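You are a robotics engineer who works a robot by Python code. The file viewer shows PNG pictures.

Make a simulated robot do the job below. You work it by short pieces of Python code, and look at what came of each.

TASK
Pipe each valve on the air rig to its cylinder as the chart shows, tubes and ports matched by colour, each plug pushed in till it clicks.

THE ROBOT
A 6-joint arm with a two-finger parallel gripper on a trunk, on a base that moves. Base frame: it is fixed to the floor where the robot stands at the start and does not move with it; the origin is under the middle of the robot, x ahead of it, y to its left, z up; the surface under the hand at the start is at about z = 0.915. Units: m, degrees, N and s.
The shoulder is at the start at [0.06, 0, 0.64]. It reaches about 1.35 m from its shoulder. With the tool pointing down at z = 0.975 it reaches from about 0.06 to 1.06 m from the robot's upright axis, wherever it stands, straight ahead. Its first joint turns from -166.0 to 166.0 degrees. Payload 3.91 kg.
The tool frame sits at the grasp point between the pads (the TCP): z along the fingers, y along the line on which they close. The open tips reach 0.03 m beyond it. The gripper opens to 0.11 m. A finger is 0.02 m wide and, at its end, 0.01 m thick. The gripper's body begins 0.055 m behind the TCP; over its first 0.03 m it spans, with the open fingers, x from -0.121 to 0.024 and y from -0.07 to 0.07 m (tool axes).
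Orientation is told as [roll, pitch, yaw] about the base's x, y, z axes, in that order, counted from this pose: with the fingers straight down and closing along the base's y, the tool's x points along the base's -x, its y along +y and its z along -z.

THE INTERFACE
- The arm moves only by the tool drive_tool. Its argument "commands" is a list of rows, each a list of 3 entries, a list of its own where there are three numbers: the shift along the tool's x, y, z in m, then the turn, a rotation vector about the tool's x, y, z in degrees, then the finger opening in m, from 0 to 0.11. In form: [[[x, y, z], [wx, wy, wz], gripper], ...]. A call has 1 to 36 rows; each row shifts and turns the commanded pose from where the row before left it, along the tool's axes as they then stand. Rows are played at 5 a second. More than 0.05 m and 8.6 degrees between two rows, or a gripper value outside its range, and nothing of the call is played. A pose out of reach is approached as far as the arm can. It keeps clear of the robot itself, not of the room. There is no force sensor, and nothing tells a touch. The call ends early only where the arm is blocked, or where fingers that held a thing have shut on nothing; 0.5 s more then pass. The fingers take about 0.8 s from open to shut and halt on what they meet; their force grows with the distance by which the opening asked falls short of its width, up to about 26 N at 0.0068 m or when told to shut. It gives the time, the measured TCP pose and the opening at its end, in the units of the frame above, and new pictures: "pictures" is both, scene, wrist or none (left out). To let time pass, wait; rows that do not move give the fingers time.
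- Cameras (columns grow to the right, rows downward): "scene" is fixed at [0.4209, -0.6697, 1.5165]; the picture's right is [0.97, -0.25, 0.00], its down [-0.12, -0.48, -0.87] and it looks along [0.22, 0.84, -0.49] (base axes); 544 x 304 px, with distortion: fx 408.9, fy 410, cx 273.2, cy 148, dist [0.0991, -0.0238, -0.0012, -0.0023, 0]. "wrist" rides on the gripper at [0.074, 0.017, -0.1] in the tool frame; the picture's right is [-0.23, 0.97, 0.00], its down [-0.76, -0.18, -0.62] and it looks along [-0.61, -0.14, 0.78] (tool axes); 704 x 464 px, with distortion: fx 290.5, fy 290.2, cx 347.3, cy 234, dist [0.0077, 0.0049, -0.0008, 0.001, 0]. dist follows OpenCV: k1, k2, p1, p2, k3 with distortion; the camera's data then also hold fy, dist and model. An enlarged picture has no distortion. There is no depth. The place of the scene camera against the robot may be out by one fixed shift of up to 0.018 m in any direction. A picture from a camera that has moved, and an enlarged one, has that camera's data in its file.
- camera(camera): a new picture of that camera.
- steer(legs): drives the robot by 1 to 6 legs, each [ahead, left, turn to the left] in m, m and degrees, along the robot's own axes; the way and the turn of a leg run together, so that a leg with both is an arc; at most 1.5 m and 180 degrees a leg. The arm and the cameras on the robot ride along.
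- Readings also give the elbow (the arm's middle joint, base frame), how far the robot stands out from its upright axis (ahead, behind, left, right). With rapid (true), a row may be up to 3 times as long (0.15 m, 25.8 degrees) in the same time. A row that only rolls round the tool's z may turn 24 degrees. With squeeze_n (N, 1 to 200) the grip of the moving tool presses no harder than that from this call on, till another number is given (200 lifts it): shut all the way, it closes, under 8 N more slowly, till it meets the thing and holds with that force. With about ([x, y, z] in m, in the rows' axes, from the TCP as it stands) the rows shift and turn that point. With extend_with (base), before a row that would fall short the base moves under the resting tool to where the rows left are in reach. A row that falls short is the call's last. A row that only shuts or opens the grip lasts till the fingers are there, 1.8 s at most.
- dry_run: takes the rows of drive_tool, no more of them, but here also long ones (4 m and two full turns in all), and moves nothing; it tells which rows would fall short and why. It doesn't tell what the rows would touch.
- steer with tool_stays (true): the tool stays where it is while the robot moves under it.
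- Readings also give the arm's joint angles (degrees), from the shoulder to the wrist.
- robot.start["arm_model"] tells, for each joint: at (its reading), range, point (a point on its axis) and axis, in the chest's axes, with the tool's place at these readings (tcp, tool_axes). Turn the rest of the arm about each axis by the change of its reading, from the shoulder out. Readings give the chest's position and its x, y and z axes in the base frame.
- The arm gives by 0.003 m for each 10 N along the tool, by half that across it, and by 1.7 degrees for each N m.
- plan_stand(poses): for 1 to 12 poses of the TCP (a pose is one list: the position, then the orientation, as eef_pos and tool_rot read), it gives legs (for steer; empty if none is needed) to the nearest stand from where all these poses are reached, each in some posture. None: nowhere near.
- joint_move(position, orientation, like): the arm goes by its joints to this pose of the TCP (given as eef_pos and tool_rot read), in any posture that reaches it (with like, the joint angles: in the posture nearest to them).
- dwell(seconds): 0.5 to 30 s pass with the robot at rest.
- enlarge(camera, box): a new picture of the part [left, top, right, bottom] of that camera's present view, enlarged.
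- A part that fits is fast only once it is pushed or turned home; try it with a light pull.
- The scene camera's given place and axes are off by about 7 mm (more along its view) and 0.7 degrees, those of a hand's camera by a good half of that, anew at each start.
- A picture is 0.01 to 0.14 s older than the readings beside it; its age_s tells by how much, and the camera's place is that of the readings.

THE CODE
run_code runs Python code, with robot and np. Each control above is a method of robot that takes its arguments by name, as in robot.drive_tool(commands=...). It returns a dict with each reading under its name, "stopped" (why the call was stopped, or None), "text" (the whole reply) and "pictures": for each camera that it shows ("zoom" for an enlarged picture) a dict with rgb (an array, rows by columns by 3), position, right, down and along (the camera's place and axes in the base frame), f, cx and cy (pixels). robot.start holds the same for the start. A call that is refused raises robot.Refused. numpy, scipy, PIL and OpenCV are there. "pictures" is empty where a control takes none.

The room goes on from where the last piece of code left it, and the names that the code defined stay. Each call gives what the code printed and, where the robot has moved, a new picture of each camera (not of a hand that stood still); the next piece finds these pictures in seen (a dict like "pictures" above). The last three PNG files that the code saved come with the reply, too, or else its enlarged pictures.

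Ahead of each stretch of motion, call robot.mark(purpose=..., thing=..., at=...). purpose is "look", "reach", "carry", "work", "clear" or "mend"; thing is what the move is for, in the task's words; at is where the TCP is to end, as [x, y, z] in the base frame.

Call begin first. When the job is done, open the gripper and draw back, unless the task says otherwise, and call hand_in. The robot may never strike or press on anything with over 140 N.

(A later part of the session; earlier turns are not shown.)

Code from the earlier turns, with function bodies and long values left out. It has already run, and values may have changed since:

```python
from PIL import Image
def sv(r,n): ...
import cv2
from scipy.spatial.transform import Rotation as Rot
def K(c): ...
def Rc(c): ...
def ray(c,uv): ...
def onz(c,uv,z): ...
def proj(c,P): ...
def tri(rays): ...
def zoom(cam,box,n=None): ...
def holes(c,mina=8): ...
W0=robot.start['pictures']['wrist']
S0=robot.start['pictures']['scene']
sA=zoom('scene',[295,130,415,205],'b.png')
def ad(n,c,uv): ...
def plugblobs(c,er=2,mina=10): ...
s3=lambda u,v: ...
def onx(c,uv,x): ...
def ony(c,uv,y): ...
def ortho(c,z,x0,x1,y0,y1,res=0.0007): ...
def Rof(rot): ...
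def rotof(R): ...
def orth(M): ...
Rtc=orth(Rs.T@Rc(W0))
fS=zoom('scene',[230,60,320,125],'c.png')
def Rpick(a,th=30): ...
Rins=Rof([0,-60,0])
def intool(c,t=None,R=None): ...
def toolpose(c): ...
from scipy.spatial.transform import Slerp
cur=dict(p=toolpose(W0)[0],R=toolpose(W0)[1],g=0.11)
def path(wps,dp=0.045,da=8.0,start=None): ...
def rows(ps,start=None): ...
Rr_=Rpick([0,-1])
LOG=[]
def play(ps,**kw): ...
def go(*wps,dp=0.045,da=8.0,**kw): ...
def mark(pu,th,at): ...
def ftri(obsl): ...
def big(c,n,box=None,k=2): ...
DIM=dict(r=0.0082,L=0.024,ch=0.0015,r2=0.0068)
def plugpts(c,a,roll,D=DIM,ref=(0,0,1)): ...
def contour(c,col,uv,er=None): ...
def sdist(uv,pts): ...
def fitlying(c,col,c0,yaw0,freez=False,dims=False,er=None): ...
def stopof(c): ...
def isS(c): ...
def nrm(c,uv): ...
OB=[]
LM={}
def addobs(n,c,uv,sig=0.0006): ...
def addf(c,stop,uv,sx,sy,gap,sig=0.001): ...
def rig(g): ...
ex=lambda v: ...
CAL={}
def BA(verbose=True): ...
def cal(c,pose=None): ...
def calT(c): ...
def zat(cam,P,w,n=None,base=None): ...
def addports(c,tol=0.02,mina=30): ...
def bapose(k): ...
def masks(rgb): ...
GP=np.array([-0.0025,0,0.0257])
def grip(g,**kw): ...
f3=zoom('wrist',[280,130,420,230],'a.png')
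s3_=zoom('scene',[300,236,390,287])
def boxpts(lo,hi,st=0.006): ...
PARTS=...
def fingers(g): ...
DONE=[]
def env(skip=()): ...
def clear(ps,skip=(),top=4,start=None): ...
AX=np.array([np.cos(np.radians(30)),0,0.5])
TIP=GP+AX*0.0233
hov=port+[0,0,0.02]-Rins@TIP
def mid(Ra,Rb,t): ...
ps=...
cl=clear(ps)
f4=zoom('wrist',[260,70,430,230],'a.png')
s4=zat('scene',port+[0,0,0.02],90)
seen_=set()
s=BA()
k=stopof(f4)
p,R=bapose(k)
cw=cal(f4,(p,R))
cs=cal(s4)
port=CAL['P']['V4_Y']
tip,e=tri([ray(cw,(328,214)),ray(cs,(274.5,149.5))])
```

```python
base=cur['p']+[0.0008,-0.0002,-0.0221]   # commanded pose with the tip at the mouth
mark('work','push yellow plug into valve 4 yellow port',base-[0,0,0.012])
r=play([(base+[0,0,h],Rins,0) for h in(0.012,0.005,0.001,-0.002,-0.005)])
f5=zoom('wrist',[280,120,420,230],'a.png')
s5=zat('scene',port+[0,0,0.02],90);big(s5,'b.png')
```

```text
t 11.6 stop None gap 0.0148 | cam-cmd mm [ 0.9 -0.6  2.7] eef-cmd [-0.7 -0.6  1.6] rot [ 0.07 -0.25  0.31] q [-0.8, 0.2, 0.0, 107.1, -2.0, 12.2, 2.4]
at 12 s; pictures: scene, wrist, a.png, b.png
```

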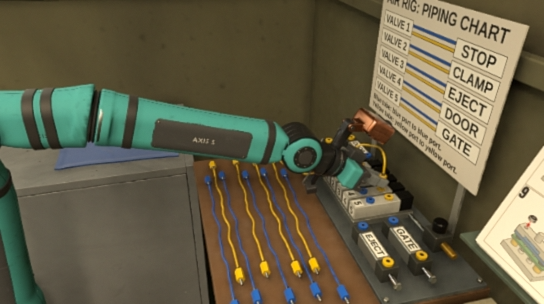

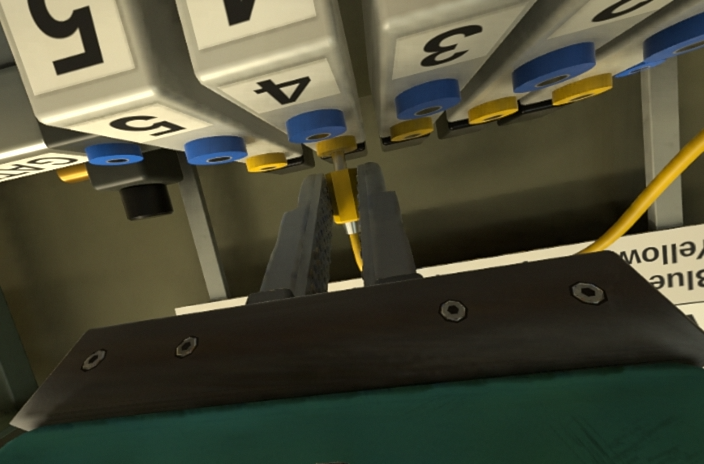

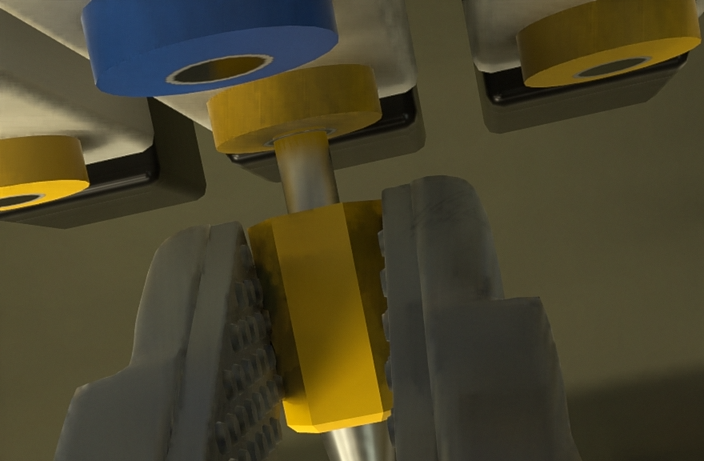

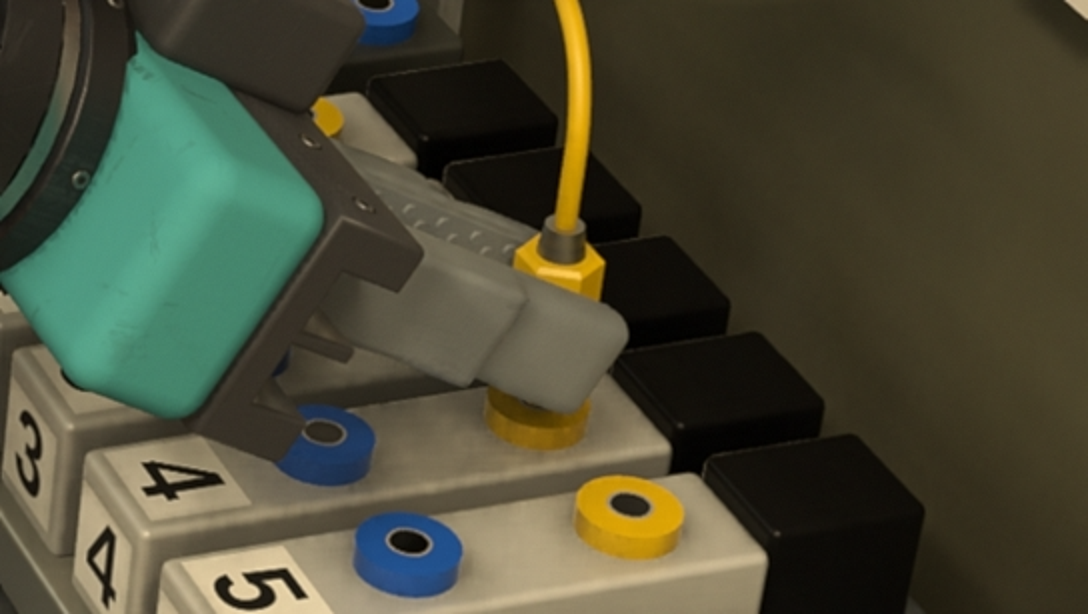

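```python
r=play([(base+[0,0,h],Rins,0) for h in(-0.008,-0.011,-0.013,-0.015)])
f6=zoom('wrist',[280,120,420,230],'a.png')
s6=zat('scene',port+[0,0,0.02],90);big(s6,'b.png')
```

```text
t 12.9 stop None gap 0.0148 | cam-cmd mm [-0.4  0.7  4. ] eef-cmd [-0.2 -0.4  4.1] rot [ 0.28 -0.61  0.31] q [-0.8, 0.4, 0.0, 108.0, -1.8, 10.8, 2.1]
at 13 s; pictures: scene, wrist, a.png, b.png
```

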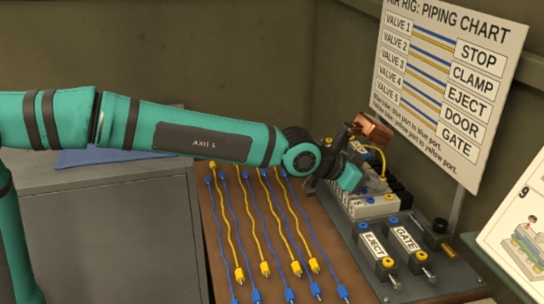

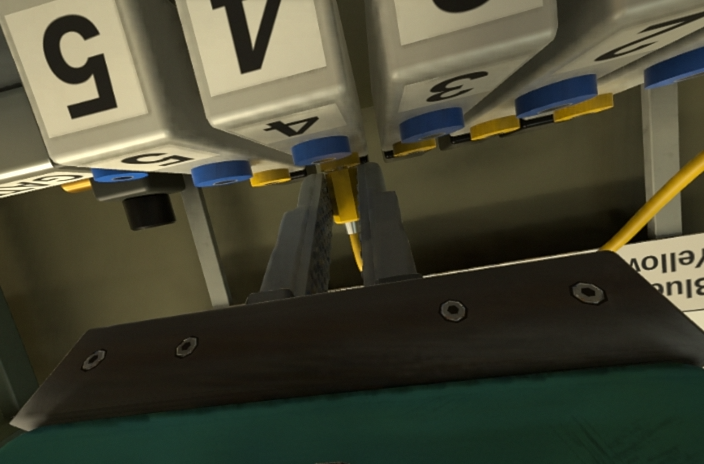

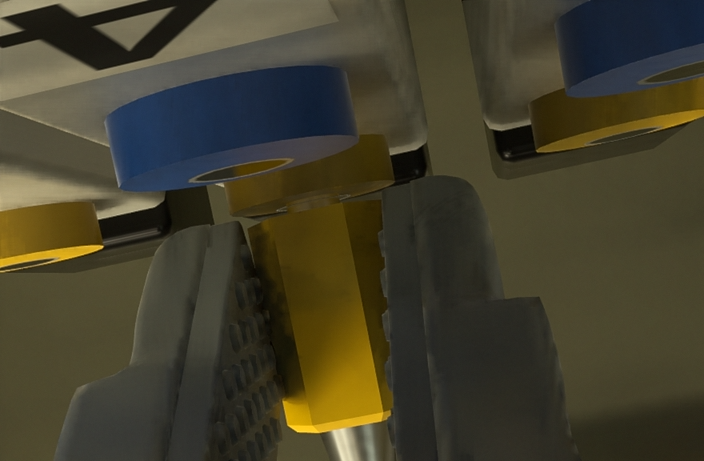

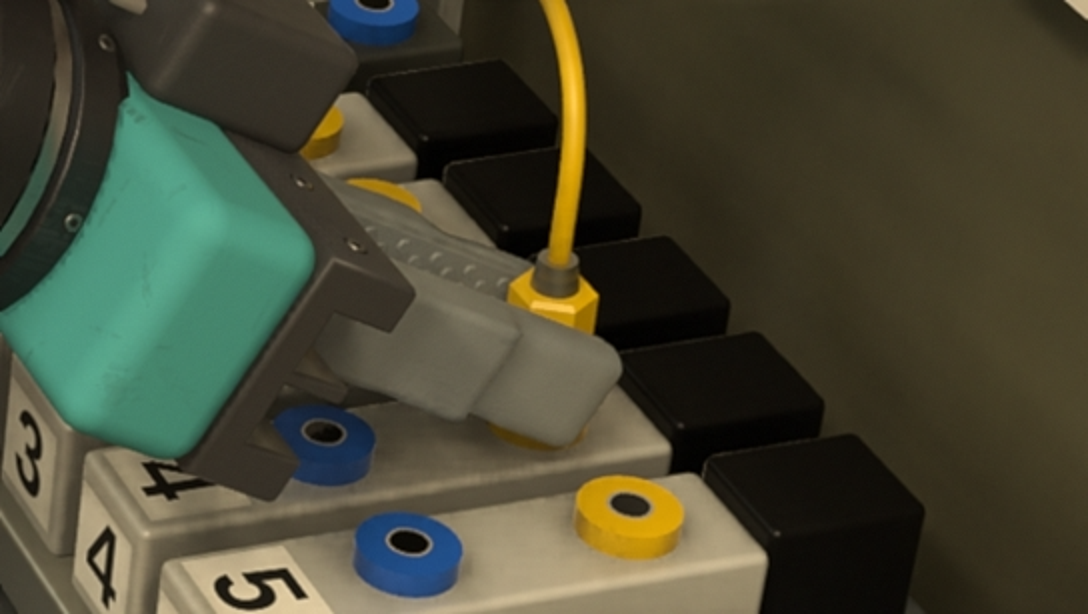

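```python
f6z=zoom('wrist',[290,135,390,200],'c.png')
r=play([(base+[0,0,h],Rins,0) for h in(-0.011,-0.0075)])
f7=zoom('wrist',[290,135,390,200],'a.png')
s7=zat('scene',port+[0,0,0.02],90);big(s7,'b.png')
```

```text
t 13.7 stop None gap 0.0148 | cam-cmd mm [ 0.6 -0.9 -3.1] eef-cmd [ 0.5 -1.3 -2.7] rot [0.28 0.45 0.39] q [-0.8, 0.4, 0.0, 107.5, -1.5, 12.3, 1.9]
at 14 s; pictures: scene, wrist, c.png, a.png, b.png
```

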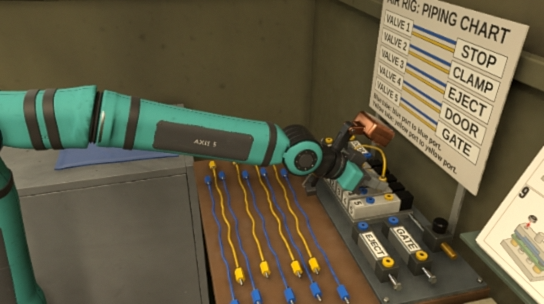

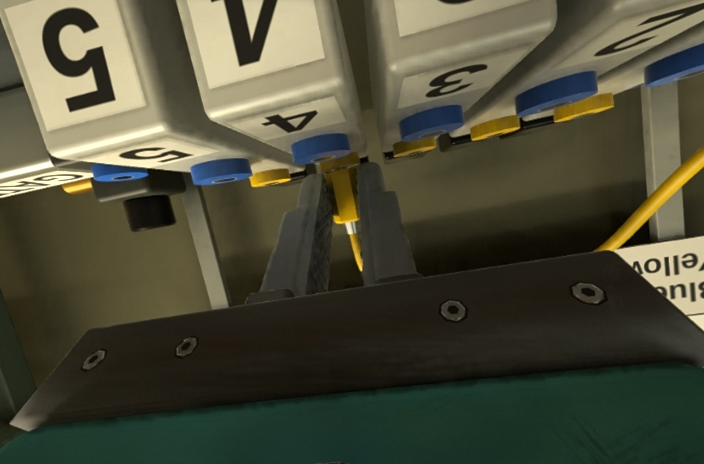

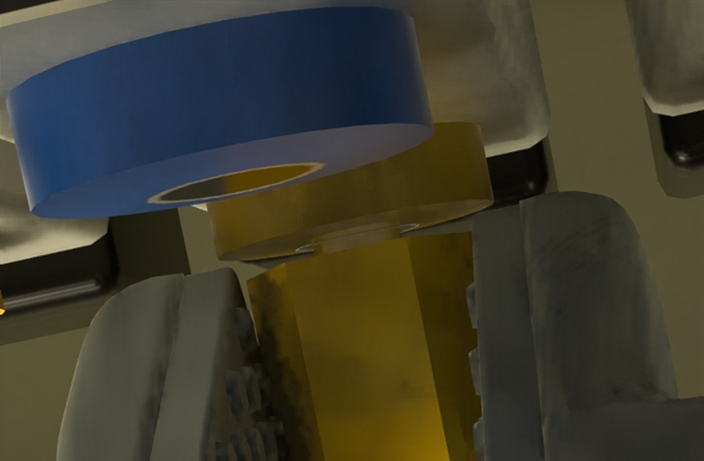

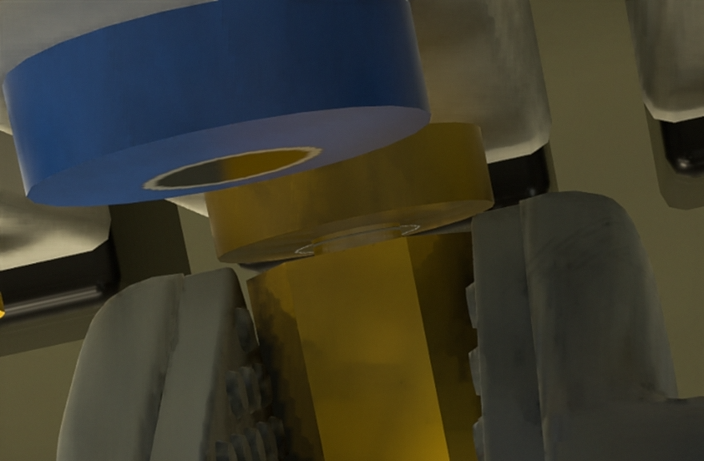

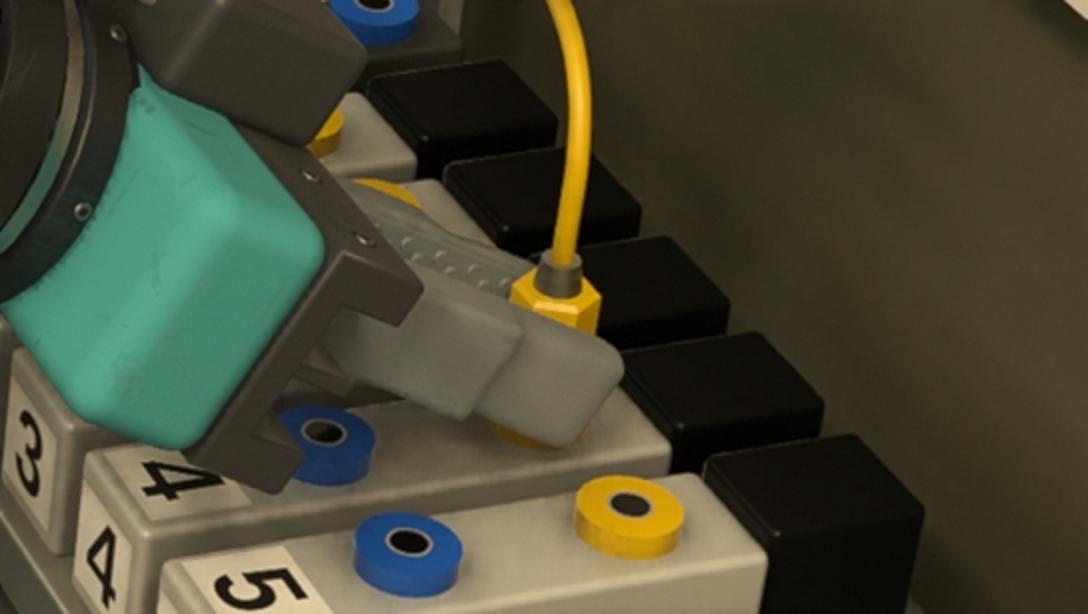

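```python
DONE.append('V4_Y')
pn=base+[0,0,-0.0115]
mark('clear','valve 4 yellow plug',pn-Rins[:,2]*0.035)
play([(pn,Rins,0),(pn,Rins,0.023)])
Rg=Rpick([-0.3,1]);cg=np.array([0.70,0.245,0.924])
ps=path([(pn-Rins[:,2]*0.035,Rins,0.023),(pn+[-0.08,0.0,0.11],mid(Rins,Rg,0.15),0.029),(np.array([0.71,0.12,1.17]),mid(Rins,Rg,0.6),0.029),(cg-Rg@GP+[0,0,0.15],Rg,0.029)])
cl=clear(ps,skip=['V4_Y']);print(len(ps),cl,robot.dry_run(commands=rows(ps))['text'])
mark('reach','other plug of the yellow tube of valve 4',cg-Rg@GP)
r=play(ps)
zoom('scene',[250,110,420,230],'c.png');
big(zat('scene',port+[0,0,0.02],90),'b.png')
```

```text
t 14.4 stop None gap 0.0226 | cam-cmd mm [ 0.4 -0.7  1.3] eef-cmd [ 0.2 -1.1  1.4] rot [ 0.04  0.17 -0.14] q [-0.9, 0.4, 0.0, 107.6, -4.5, 11.9, 5.1]
16 [(('fing', 'valves'), 13.2, 0), (('fing', 'portV4_B'), 15.3, 0), (('fing', 'portV5_B'), 15.5, 0), (('fing', 'portV3_B'), 15.9, 0)] every row is in reach
t 18.6 stop None gap 0.0285 | cam-cmd mm [1.  0.4 0.4] eef-cmd [-0.2  0.1  1.4] rot [-0.03 -0.03 -0.04] q [-11.5, 8.7, 0.0, 79.8, 29.9, 93.7, 86.2]
at 19 s; pictures: scene, wrist, c.png, b.png
```

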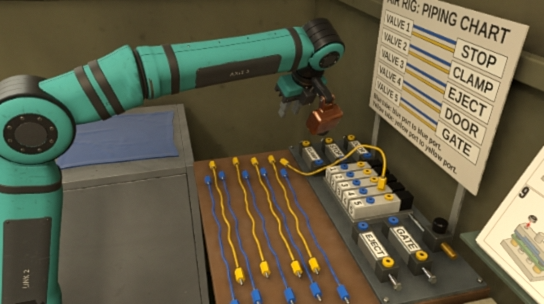

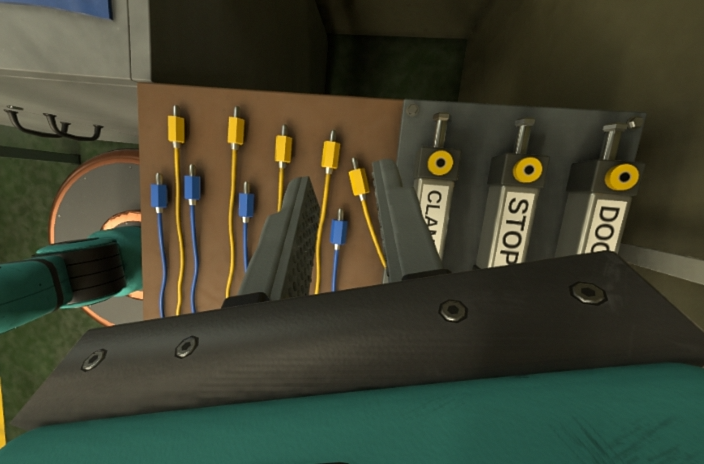

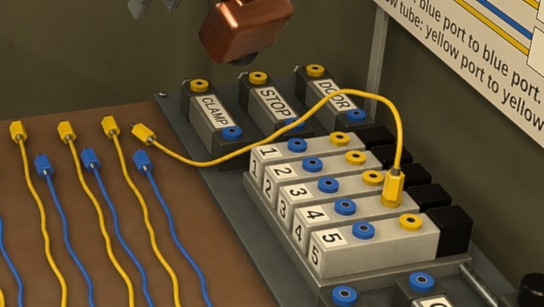

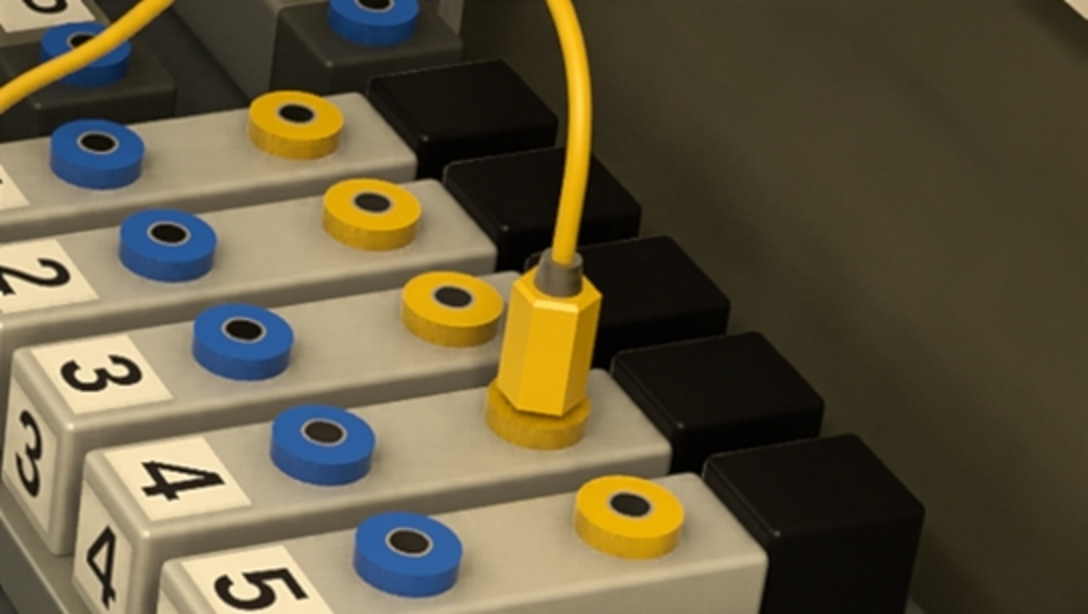

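```python
for n in('CLAMP_Y','STOP_Y','DOOR_Y'): print(addports(zat('wrist',CAL['P'][n],118),mina=150))
BA()
ZC=0.924
W=LOG[-1]['cam'];c0=onz(cal(W),(359,181),ZC)
a=zat('wrist',c0,118,'a.png');f=fitlying(cal(a),'Y',c0,np.radians(110));print(f[0],np.degrees(f[1]),f[3])
b=zat('scene',c0,90,'b.png');f2_=fitlying(cal(b),'Y',c0,np.radians(110));print(f2_[0],np.degrees(f2_[1]),f2_[3])
GP2=GP+AX*0.0025
for yaw in(f[1],f[1]-np.radians(8),f[1]-np.radians(15)):
    Rg=Rpick([np.cos(yaw),np.sin(yaw)]);w=(f[0]-Rg@GP2,Rg,0.026)
    print(np.degrees(yaw),clear([w],start=dict(p=w[0],R=Rg,g=.026),top=6))
bx=zoom('scene',[275,75,365,145]);big(bx,'c.png')
print(toolpose(W))
```

```text
[('CLAMP_Y', 0.0044)]
[('STOP_Y', 0.0052)]
[('DOOR_Y', 0.0064)]
rms 0.43244529326467296 wrist [-0.0071  0.      0.0041] [-0.0334  0.4451 -0.1411] sd [0.0003 0.0002 0.0007] scene [-0.0016  0.0036 -0.0027] [ 0.0065  0.019  -0.348 ] fing [ 0.0003  0.0002 -0.    ]
rig [ 0.8056  0.8495  0.1145  0.0349  0.7616  0.0678  0.1732  0.2747 -0.0837 -0.1855  0.9796  0.9657 -0.0004] 
sd [0.0005 0.0006 0.0005 0.0001 0.0004 0.0002 0.0006 0.0007 0.0005 0.0006 0.0008 0.0008 0.0013]
se [[-0.0001 -0.0002 -0.0003  0.      0.     -0.    ]
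 [-0.0001 -0.      0.0002 -0.0015  0.0007 -0.    ]
 [-0.0004 -0.     -0.0001 -0.      0.0005 -0.0003]]
plug z 0.9238757062542099
[0.6944 0.2548 0.924 ] 108.70274660680889 0.3714225859197313
[0.6937 0.2553 0.924 ] 109.11309497921945 0.6999182451008004
108.70274660680889 [(('box', 'valves'), -17.0, 0), (('box', 'CLAMP'), -4.0, 0), (('box', 'portCLAMP_B'), -1.9, 0), (('fing', 'table'), 1.0, 0), (('fing', 'plate'), 7.0, 0), (('box', 'portV1_B'), 9.4, 0)]
100.70274660680889 [(('box', 'valves'), -4.6, 0), (('box', 'CLAMP'), -0.2, 0), (('fing', 'table'), 1.0, 0), (('box', 'portCLAMP_B'), 5.8, 0), (('fing', 'plate'), 7.8, 0), (('box', 'plate'), 9.6, 0)]
93.70274660680889 [(('fing', 'table'), 1.0, 0), (('box', 'CLAMP'), 7.2, 0), (('fing', 'plate'), 9.0, 0), (('box', 'plate'), 9.6, 0), (('box', 'valves'), 14.8, 0), (('box', 'portCLAMP_B'), 16.9, 0)]
(array([0.704 , 0.2352, 1.0979]), array([[-0.2485,  0.958 , -0.1428],
       [ 0.83  ,  0.2866,  0.4785],
       [ 0.4994,  0.0004, -0.8664]]))
at 19 s; pictures: a.png, b.png, c.png
```

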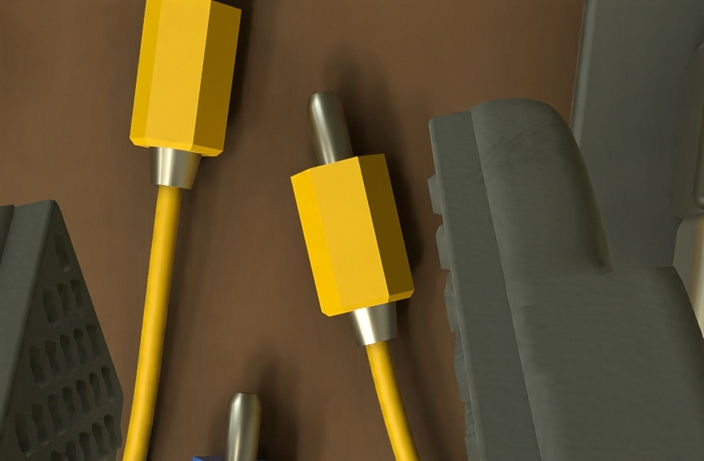

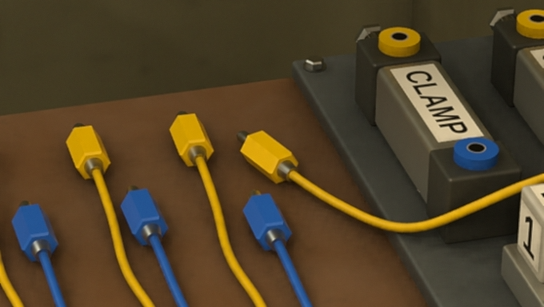

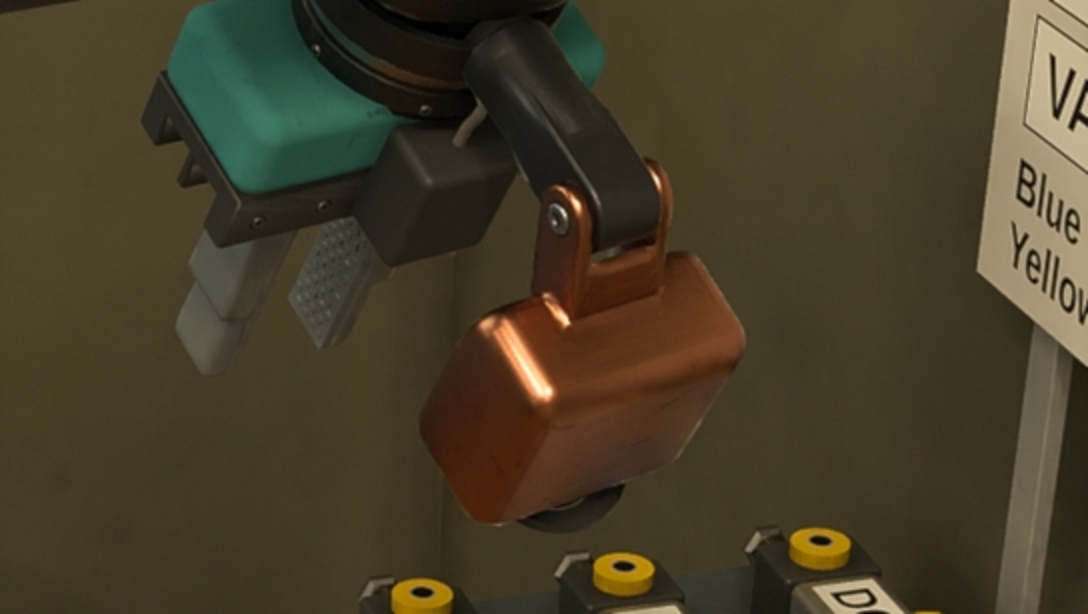

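```python
k=stopof(W);p,R=bapose(k)
def totool(c,p,R):
    c=cal(c);d=dict(c);d['position']=R.T@(c['position']-p)
    for a in('right','down','along'): d[a]=R.T@c[a]
    return d
bt=totool(bx,p,R)
print('box back',[onx(bt,np.array(uv)/2,-0.121) for uv in[(545,400),(745,340),(490,524),(682,455)]],'lens',onx(bt,(287,266),-0.108))
def draw(c,pts,n,k=2,col=(255,0,255)):
    im=cv2.resize(c['rgb'],None,fx=k,fy=k,interpolation=cv2.INTER_CUBIC)
    for u,v in proj(c,pts): cv2.circle(im,(int((u+.5)*k),int((v+.5)*k)),1,col,-1)
    Image.fromarray(im).save(n)
def edges(lo,hi,st=0.002):
    G=boxpts(lo,hi,st);return G[((G==np.array(lo))|(G==np.array(hi))).sum(1)>=2]
draw(bt,np.r_[edges([-0.121,-0.03,-0.112],[-0.082,0.03,-0.055]),edges([-0.024,-0.06,-0.1],[0.024,0.06,-0.055])],'a.png')
E=env();sv_=zoom('scene',[285,125,425,235])
draw(cal(sv_),np.concatenate([edges(np.maximum(E[n][0],[0,-1,0.917]),E[n][1]) for n in('valves','CLAMP','plate')]),'b.png')
draw(cal(W0,bapose(0)),np.concatenate([edges(np.maximum(E[n][0],[0,-1,0.917]),E[n][1],0.004) for n in('valves','CLAMP','plate','reg','EJECT')]),'c.png')
# chart's lower edge and corner from the wrist picture at valve 4
c4=cal(LOG[4]['cam']);print(tri([ray(c4,(168,279)),ray(cal(S0),s3(1428,587))]))
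print('tube',[tri([ray(cal(W),(384,268)),ray(cal(b),uv)]) for uv in[(360,216),(380,224),(400,227),(420,225)]])
```

```text
box back [array([-0.121 , -0.0317, -0.1084]), array([-0.121 ,  0.03  , -0.1101]), array([-0.121 , -0.0248, -0.0526]), array([-0.121 ,  0.0348, -0.0589])] lens [-0.108   0.0308 -0.0071]
(array([ 0.9315, -0.1647,  1.0656]), [0.0002, 0.0002])
tube [(array([0.7204, 0.176 , 0.9368]), [0.0082, 0.0082]), (array([0.7245, 0.1738, 0.9329]), [0.0041, 0.0041]), (array([0.7287, 0.1721, 0.9314]), [0.0001, 0.0001]), (array([0.7327, 0.171 , 0.932 ]), [0.0044, 0.0044])]
at 19 s; pictures: a.png, b.png, c.png
```

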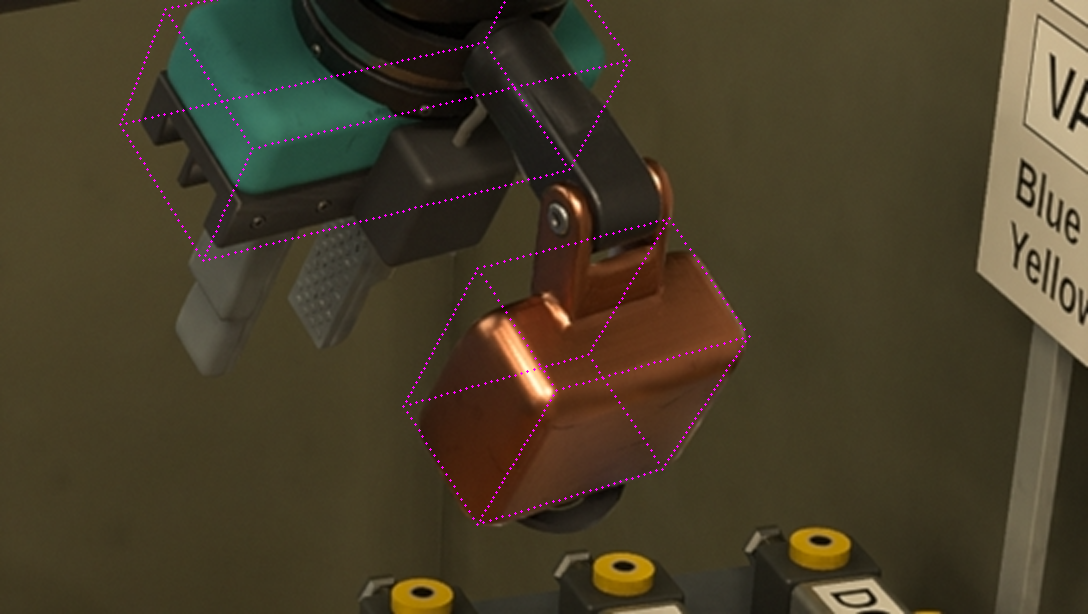

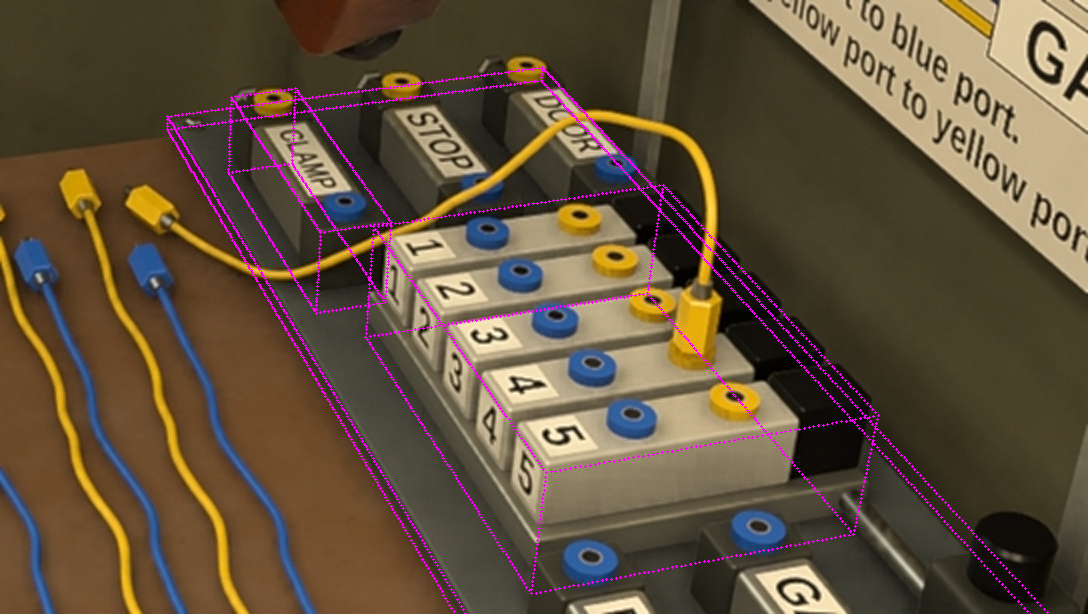

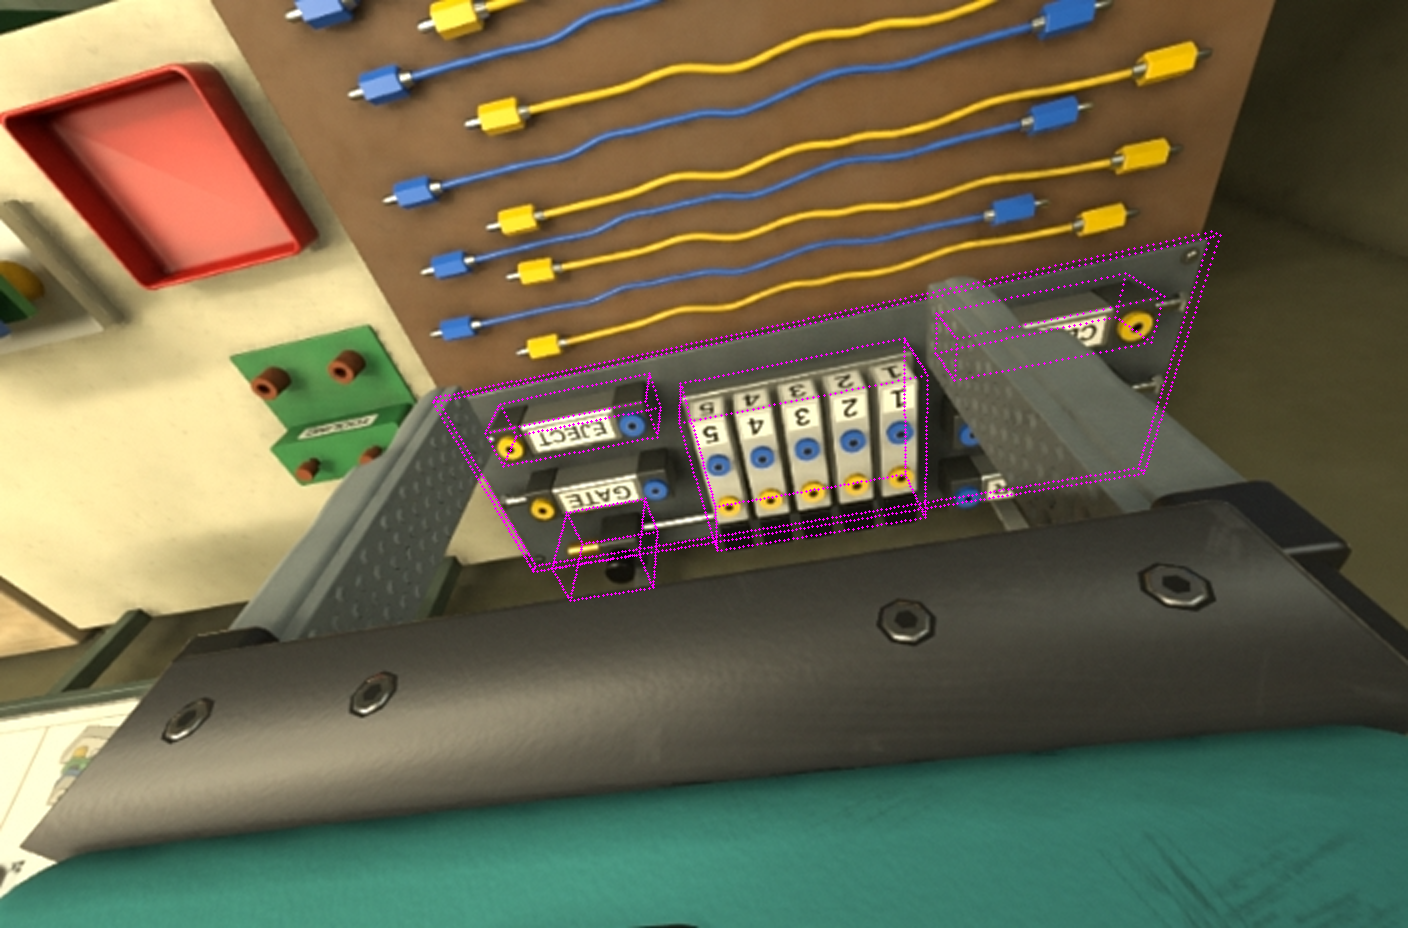

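```python
z=zoom('scene',[300,112,345,142]);im=np.clip((z['rgb']/255.)**0.55*255,0,255).astype(np.uint8);Image.fromarray(im).resize((1088,614)).save('a.png')
im=np.clip((S0['rgb'][0:80,290:370]/255.)**0.6*255,0,255).astype(np.uint8);Image.fromarray(im).resize((800,800),Image.BICUBIC).save('b.png')
im=np.clip((fS['rgb'][0:100,400:544]/255.)**0.55*255,0,255).astype(np.uint8);Image.fromarray(im).resize((864,600),Image.BICUBIC).save('c.png')
t0=totool(fS,*bapose(0));print([ony(t0,uv,-0.03) for uv in[(492,17),(540,15)]])
t0=totool(S0,*bapose(0));print([ony(t0,s3(*uv),-0.03) for uv in[(965,190),(1022,186),(1037,90)]])
```

```text
[array([-0.0791, -0.03  , -0.0485]), array([-0.0977, -0.03  , -0.0477])]
[array([-0.079 , -0.03  , -0.0495]), array([-0.1139, -0.03  , -0.0488]), array([-0.1177, -0.03  , -0.1024])]
at 19 s; pictures: a.png, b.png, c.png
```

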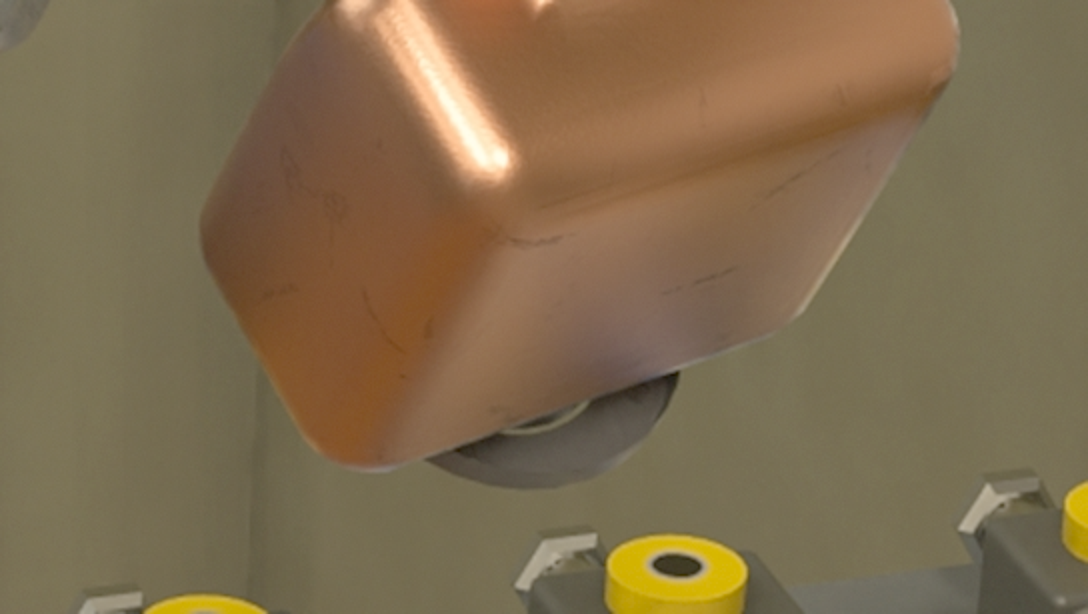

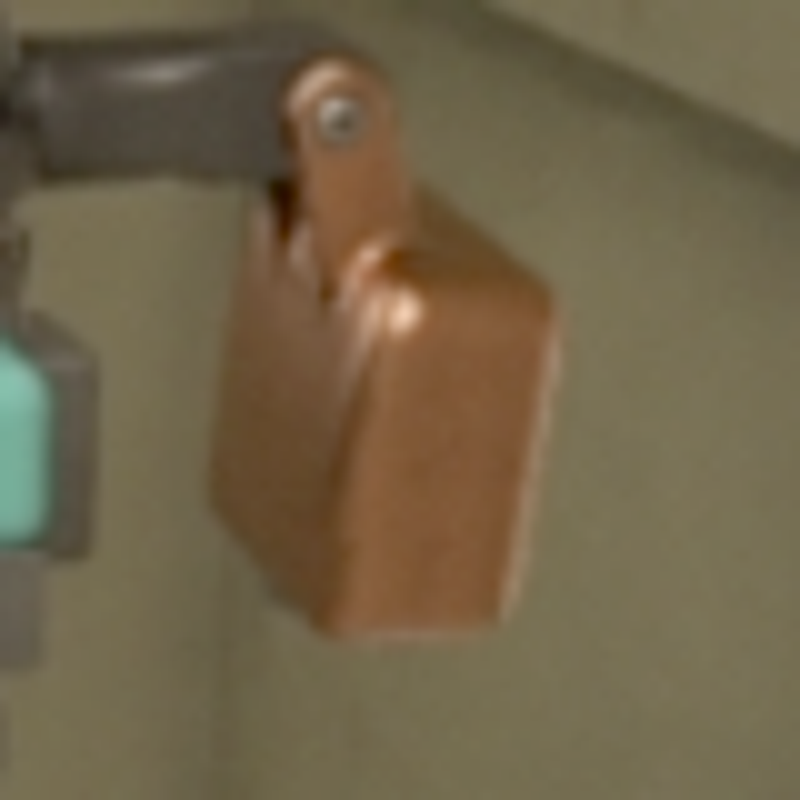

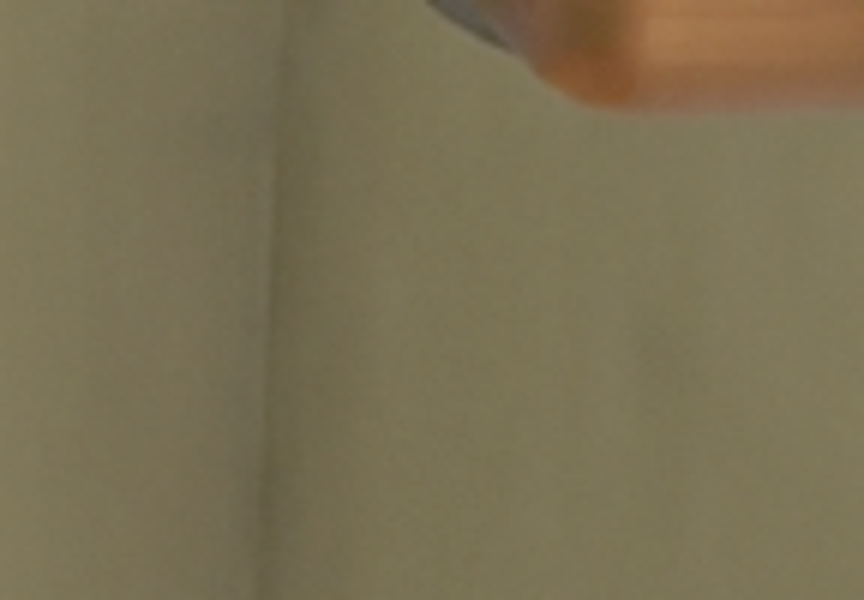

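```python
gam=lambda a,g=0.55:np.clip((a/255.)**g*255,0,255).astype(np.uint8)
now=robot.camera(camera='scene')['pictures']['scene']
im=np.concatenate([gam(S0['rgb'][95:165,290:360]),gam(now['rgb'][95:165,290:360])],1);Image.fromarray(im).resize((1400,700),Image.BICUBIC).save('a.png')
z2=zoom('scene',[295,130,415,205])
Image.fromarray(np.concatenate([gam(sA['rgb']),gam(z2['rgb'])],1)).save('b.png')
zt_=totool(z,p,R)
for zz in(-0.05,-0.04,-0.03,-0.02): print(zz,[onz(zt_,np.array(uv)/2,zz) for uv in[(425,460),(680,375),(545,488),(535,405)]])
```

```text
-0.05 [array([-0.1211, -0.0156, -0.05  ]), array([-0.1201,  0.0207, -0.05  ]), array([-0.1287, -0.0037, -0.05  ]), array([-0.1185,  0.0013, -0.05  ])]
-0.04 [array([-0.1161, -0.0082, -0.04  ]), array([-0.1151,  0.0285, -0.04  ]), array([-0.1239,  0.0038, -0.04  ]), array([-0.1135,  0.0088, -0.04  ])]
-0.03 [array([-0.1112, -0.0009, -0.03  ]), array([-0.1101,  0.0364, -0.03  ]), array([-0.119 ,  0.0113, -0.03  ]), array([-0.1085,  0.0164, -0.03  ])]
-0.02 [array([-0.1062,  0.0064, -0.02  ]), array([-0.1052,  0.0443, -0.02  ]), array([-0.1141,  0.0188, -0.02  ]), array([-0.1035,  0.024 , -0.02  ])]
at 19 s; pictures: a.png, b.png
```

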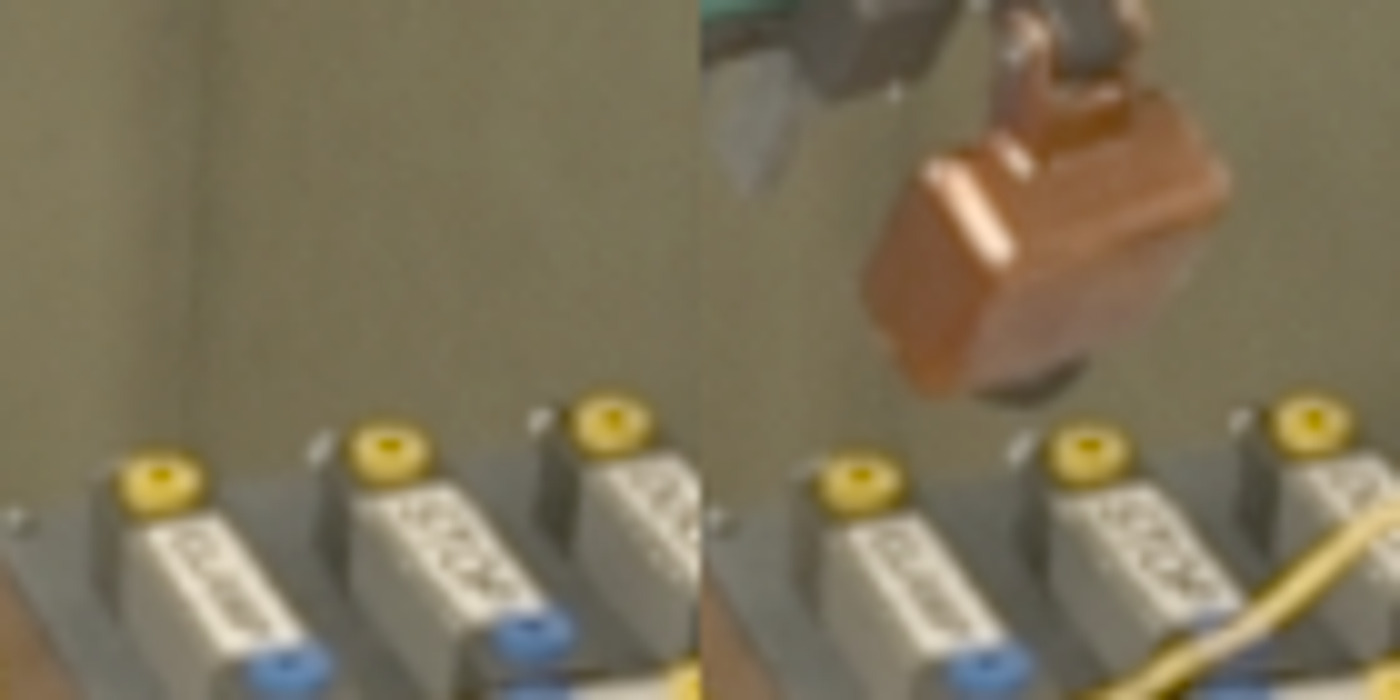

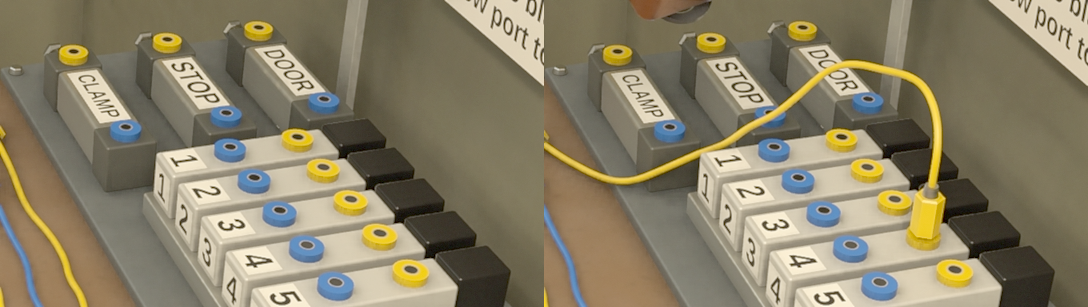

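```python
t=np.linspace(0,2*np.pi,24)
PARTS.update(body=np.r_[boxpts([-0.024,-0.057,-0.11],[0.023,0.057,-0.055]),boxpts([-0.042,-0.02,-0.1],[-0.024,0.02,-0.06])],box=np.r_[boxpts([-0.118,-0.031,-0.11],[-0.079,0.033,-0.049]),np.c_[-0.103+0.023*np.cos(t),0.006+0.023*np.sin(t),np.full(24,-0.045)]],
  cam=boxpts([-0.013,-0.012,-0.025],[0.013,0.012,0.0])@Rtc.T+np.array([0.076,0.017,-0.105]))
_env=env
def env(skip=()):
    E=_env(skip);E['chart']=([0.93,-0.167,1.063],[0.96,0.27,1.375]);E['valves']=([0.764,-0.042,0.9],[0.90,0.131,0.975]);E['vbase']=([0.759,-0.046,0.9],[0.90,0.134,0.942])
    E['post1']=([0.93,-0.145,0.9],[0.96,-0.11,1.1]);E['post2']=([0.93,0.2,0.9],[0.96,0.24,1.1]);return E
cur['p']=cur['p']+[0,-0.0002,0.0014]
GP=np.array([-0.0005,0,0.0265])
cg=np.array([0.6941,0.255,ZC]);yw=np.radians(98.5);TH=26
Rg=Rpick([np.cos(yw),np.sin(yw)],TH)
ps=path([(cg-Rg@GP+[-0.003,0,0.06],Rg,0.0285),(cg-Rg@GP+[0,0,0.012],Rg,0.0285)],dp=0.03)
print(clear(ps+[(cg-Rg@GP,Rg,0.0285)],top=6))
cl=clear(ps+[(cg-Rg@GP,Rg,0.0285)]);assert cl[1][1]>3
r=play(ps)
a=zoom('wrist',[280,120,420,240],'a.png');f=fitlying(cal(a),'Y',cg,np.radians(108));print(f[0],np.degrees(f[1]),f[3])
f=fitlying(cal(a,(cur['p'],cur['R'])),'Y',cg,np.radians(108),freez=True);print(f[0],np.degrees(f[1]),f[3])
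zoom('scene',[250,110,420,230],'c.png');
```

```text
[(('fing', 'table'), 1.2, 5), (('box', 'CLAMP'), 2.8, 5), (('fing', 'plate'), 7.4, 5), (('box', 'plate'), 8.7, 5), (('box', 'vbase'), 11.8, 5), (('box', 'portCLAMP_B'), 12.6, 5)]
Traceback (most recent call last):
  File "code27", line 14, in <module>
    cl=clear(ps+[(cg-Rg@GP,Rg,0.0285)]);assert cl[1][1]>3
                                               ^^^^^^^^^^
AssertionError
at 19 s; pictures: none, as the robot has not moved
```

```python
yw=np.radians(97.5)
Rg=Rpick([np.cos(yw),np.sin(yw)],TH)
ps=path([(cg-Rg@GP+[-0.003,0,0.06],Rg,0.0285),(cg-Rg@GP+[0,0,0.012],Rg,0.0285)],dp=0.03)
cl=clear(ps+[(cg-Rg@GP,Rg,0.0285)]);print(cl);assert cl[1][1]>3
r=play(ps)
a=zoom('wrist',[280,120,420,240],'a.png');f=fitlying(cal(a),'Y',cg,np.radians(108));print(f[0],np.degrees(f[1]),f[3])
f=fitlying(cal(a,(cur['p'],cur['R'])),'Y',cg,np.radians(108),freez=True);print(f[0],np.degrees(f[1]),f[3])
zoom('scene',[250,110,420,230],'c.png');
```

```text
[(('fing', 'table'), 1.2, 5), (('box', 'CLAMP'), 4.6, 5), (('fing', 'plate'), 7.5, 5), (('box', 'plate'), 9.1, 5)]
t 20.3 stop None gap 0.0285 | cam-cmd mm [ 0.8 -1.7 -1.6] eef-cmd [ 0.3 -1.6 -1.2] rot [ 0.34 -0.08  0.3 ] q [-13.3, 7.0, 0.0, 95.9, 27.0, 75.8, 89.1]
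[0.6941 0.2548 0.924 ] 108.46396271068203 1.8484949998580333
[0.6922 0.2553 0.9163] 106.61092431906769 3.8795275052682996
at 20 s; pictures: scene, wrist, a.png, c.png
```

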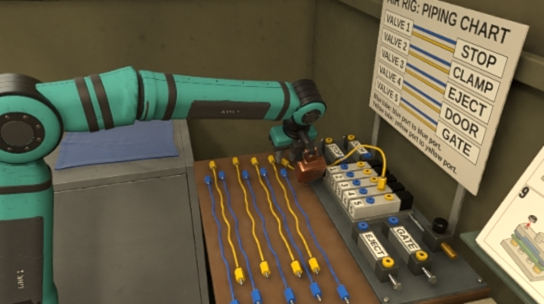

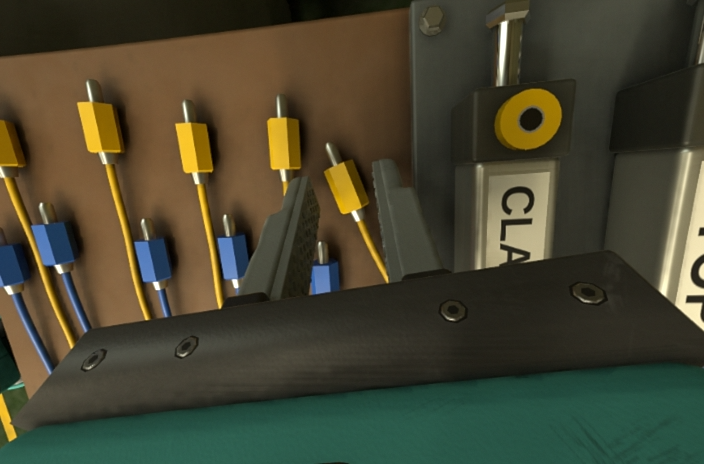

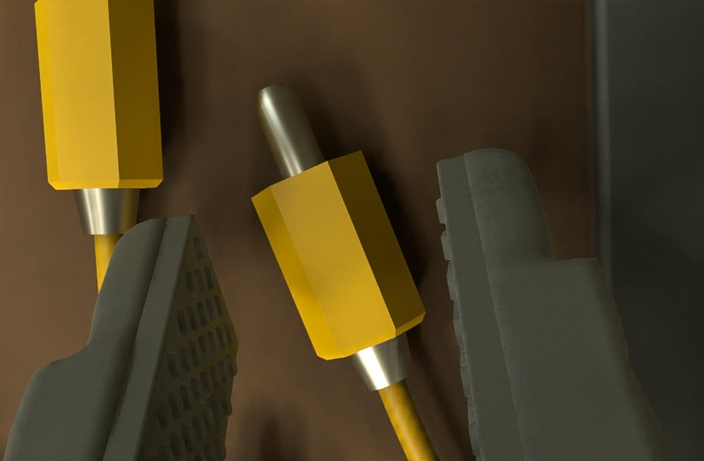

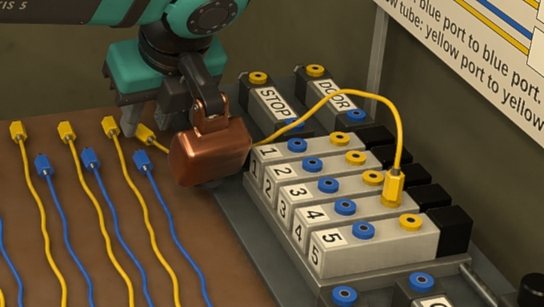

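```python
def masks(rgb):
    h=cv2.cvtColor(rgb,cv2.COLOR_RGB2HSV).astype(int);r_,g_,b_=[rgb[...,i].astype(float) for i in range(3)]
    B=(h[...,0]>97)&(h[...,0]<125)&(h[...,1]>65)&(h[...,2]>35)
    Y=(h[...,0]>17)&(h[...,0]<35)&((g_-b_)>0.5*g_)&((g_-b_)>36)
    return B,Y
def meas():
    l=LOG[-1];return (l['p']+l['eef'])/2,l['R']
f=fitlying(cal(a),'Y',cg,np.radians(108),freez=True);print(f[0],np.degrees(f[1]),f[3])
f=fitlying(cal(a),'Y',cg,np.radians(108));print(f[0],np.degrees(f[1]),f[3])
p,R=meas();d=f[0]-(p+R@GP);print(d)
r=go((cur['p']+d,Rg,cur['g']),dp=0.008)
r=grip(0.0)
f3=zoom('wrist',[280,130,420,230],'a.png')
zoom('scene',[250,110,420,230],'c.png');
```

```text
[0.6942 0.2548 0.9238] 108.62196913985176 0.48963788593914614
[0.6942 0.2548 0.924 ] 108.62468856840883 0.5239133804708445
[-0.0004  0.0013 -0.0106]
t 21.2 stop None gap 0.0285 | cam-cmd mm [ 0.5 -1.3 -1.4] eef-cmd [ 0.3 -0.6 -2.1] rot [ 0.33 -0.03  0.17] q [-13.4, 7.2, 0.0, 96.8, 27.1, 74.8, 88.7]
t 21.7 stop None gap 0.0144 | cam-cmd mm [ 0.2 -1.4 -0.8] eef-cmd [-0.  -0.8 -1.7] rot [0.29 0.02 0.17] q [-13.4, 7.2, 0.0, 96.8, 27.1, 74.9, 88.8]
at 22 s; pictures: scene, wrist, a.png, c.png
```

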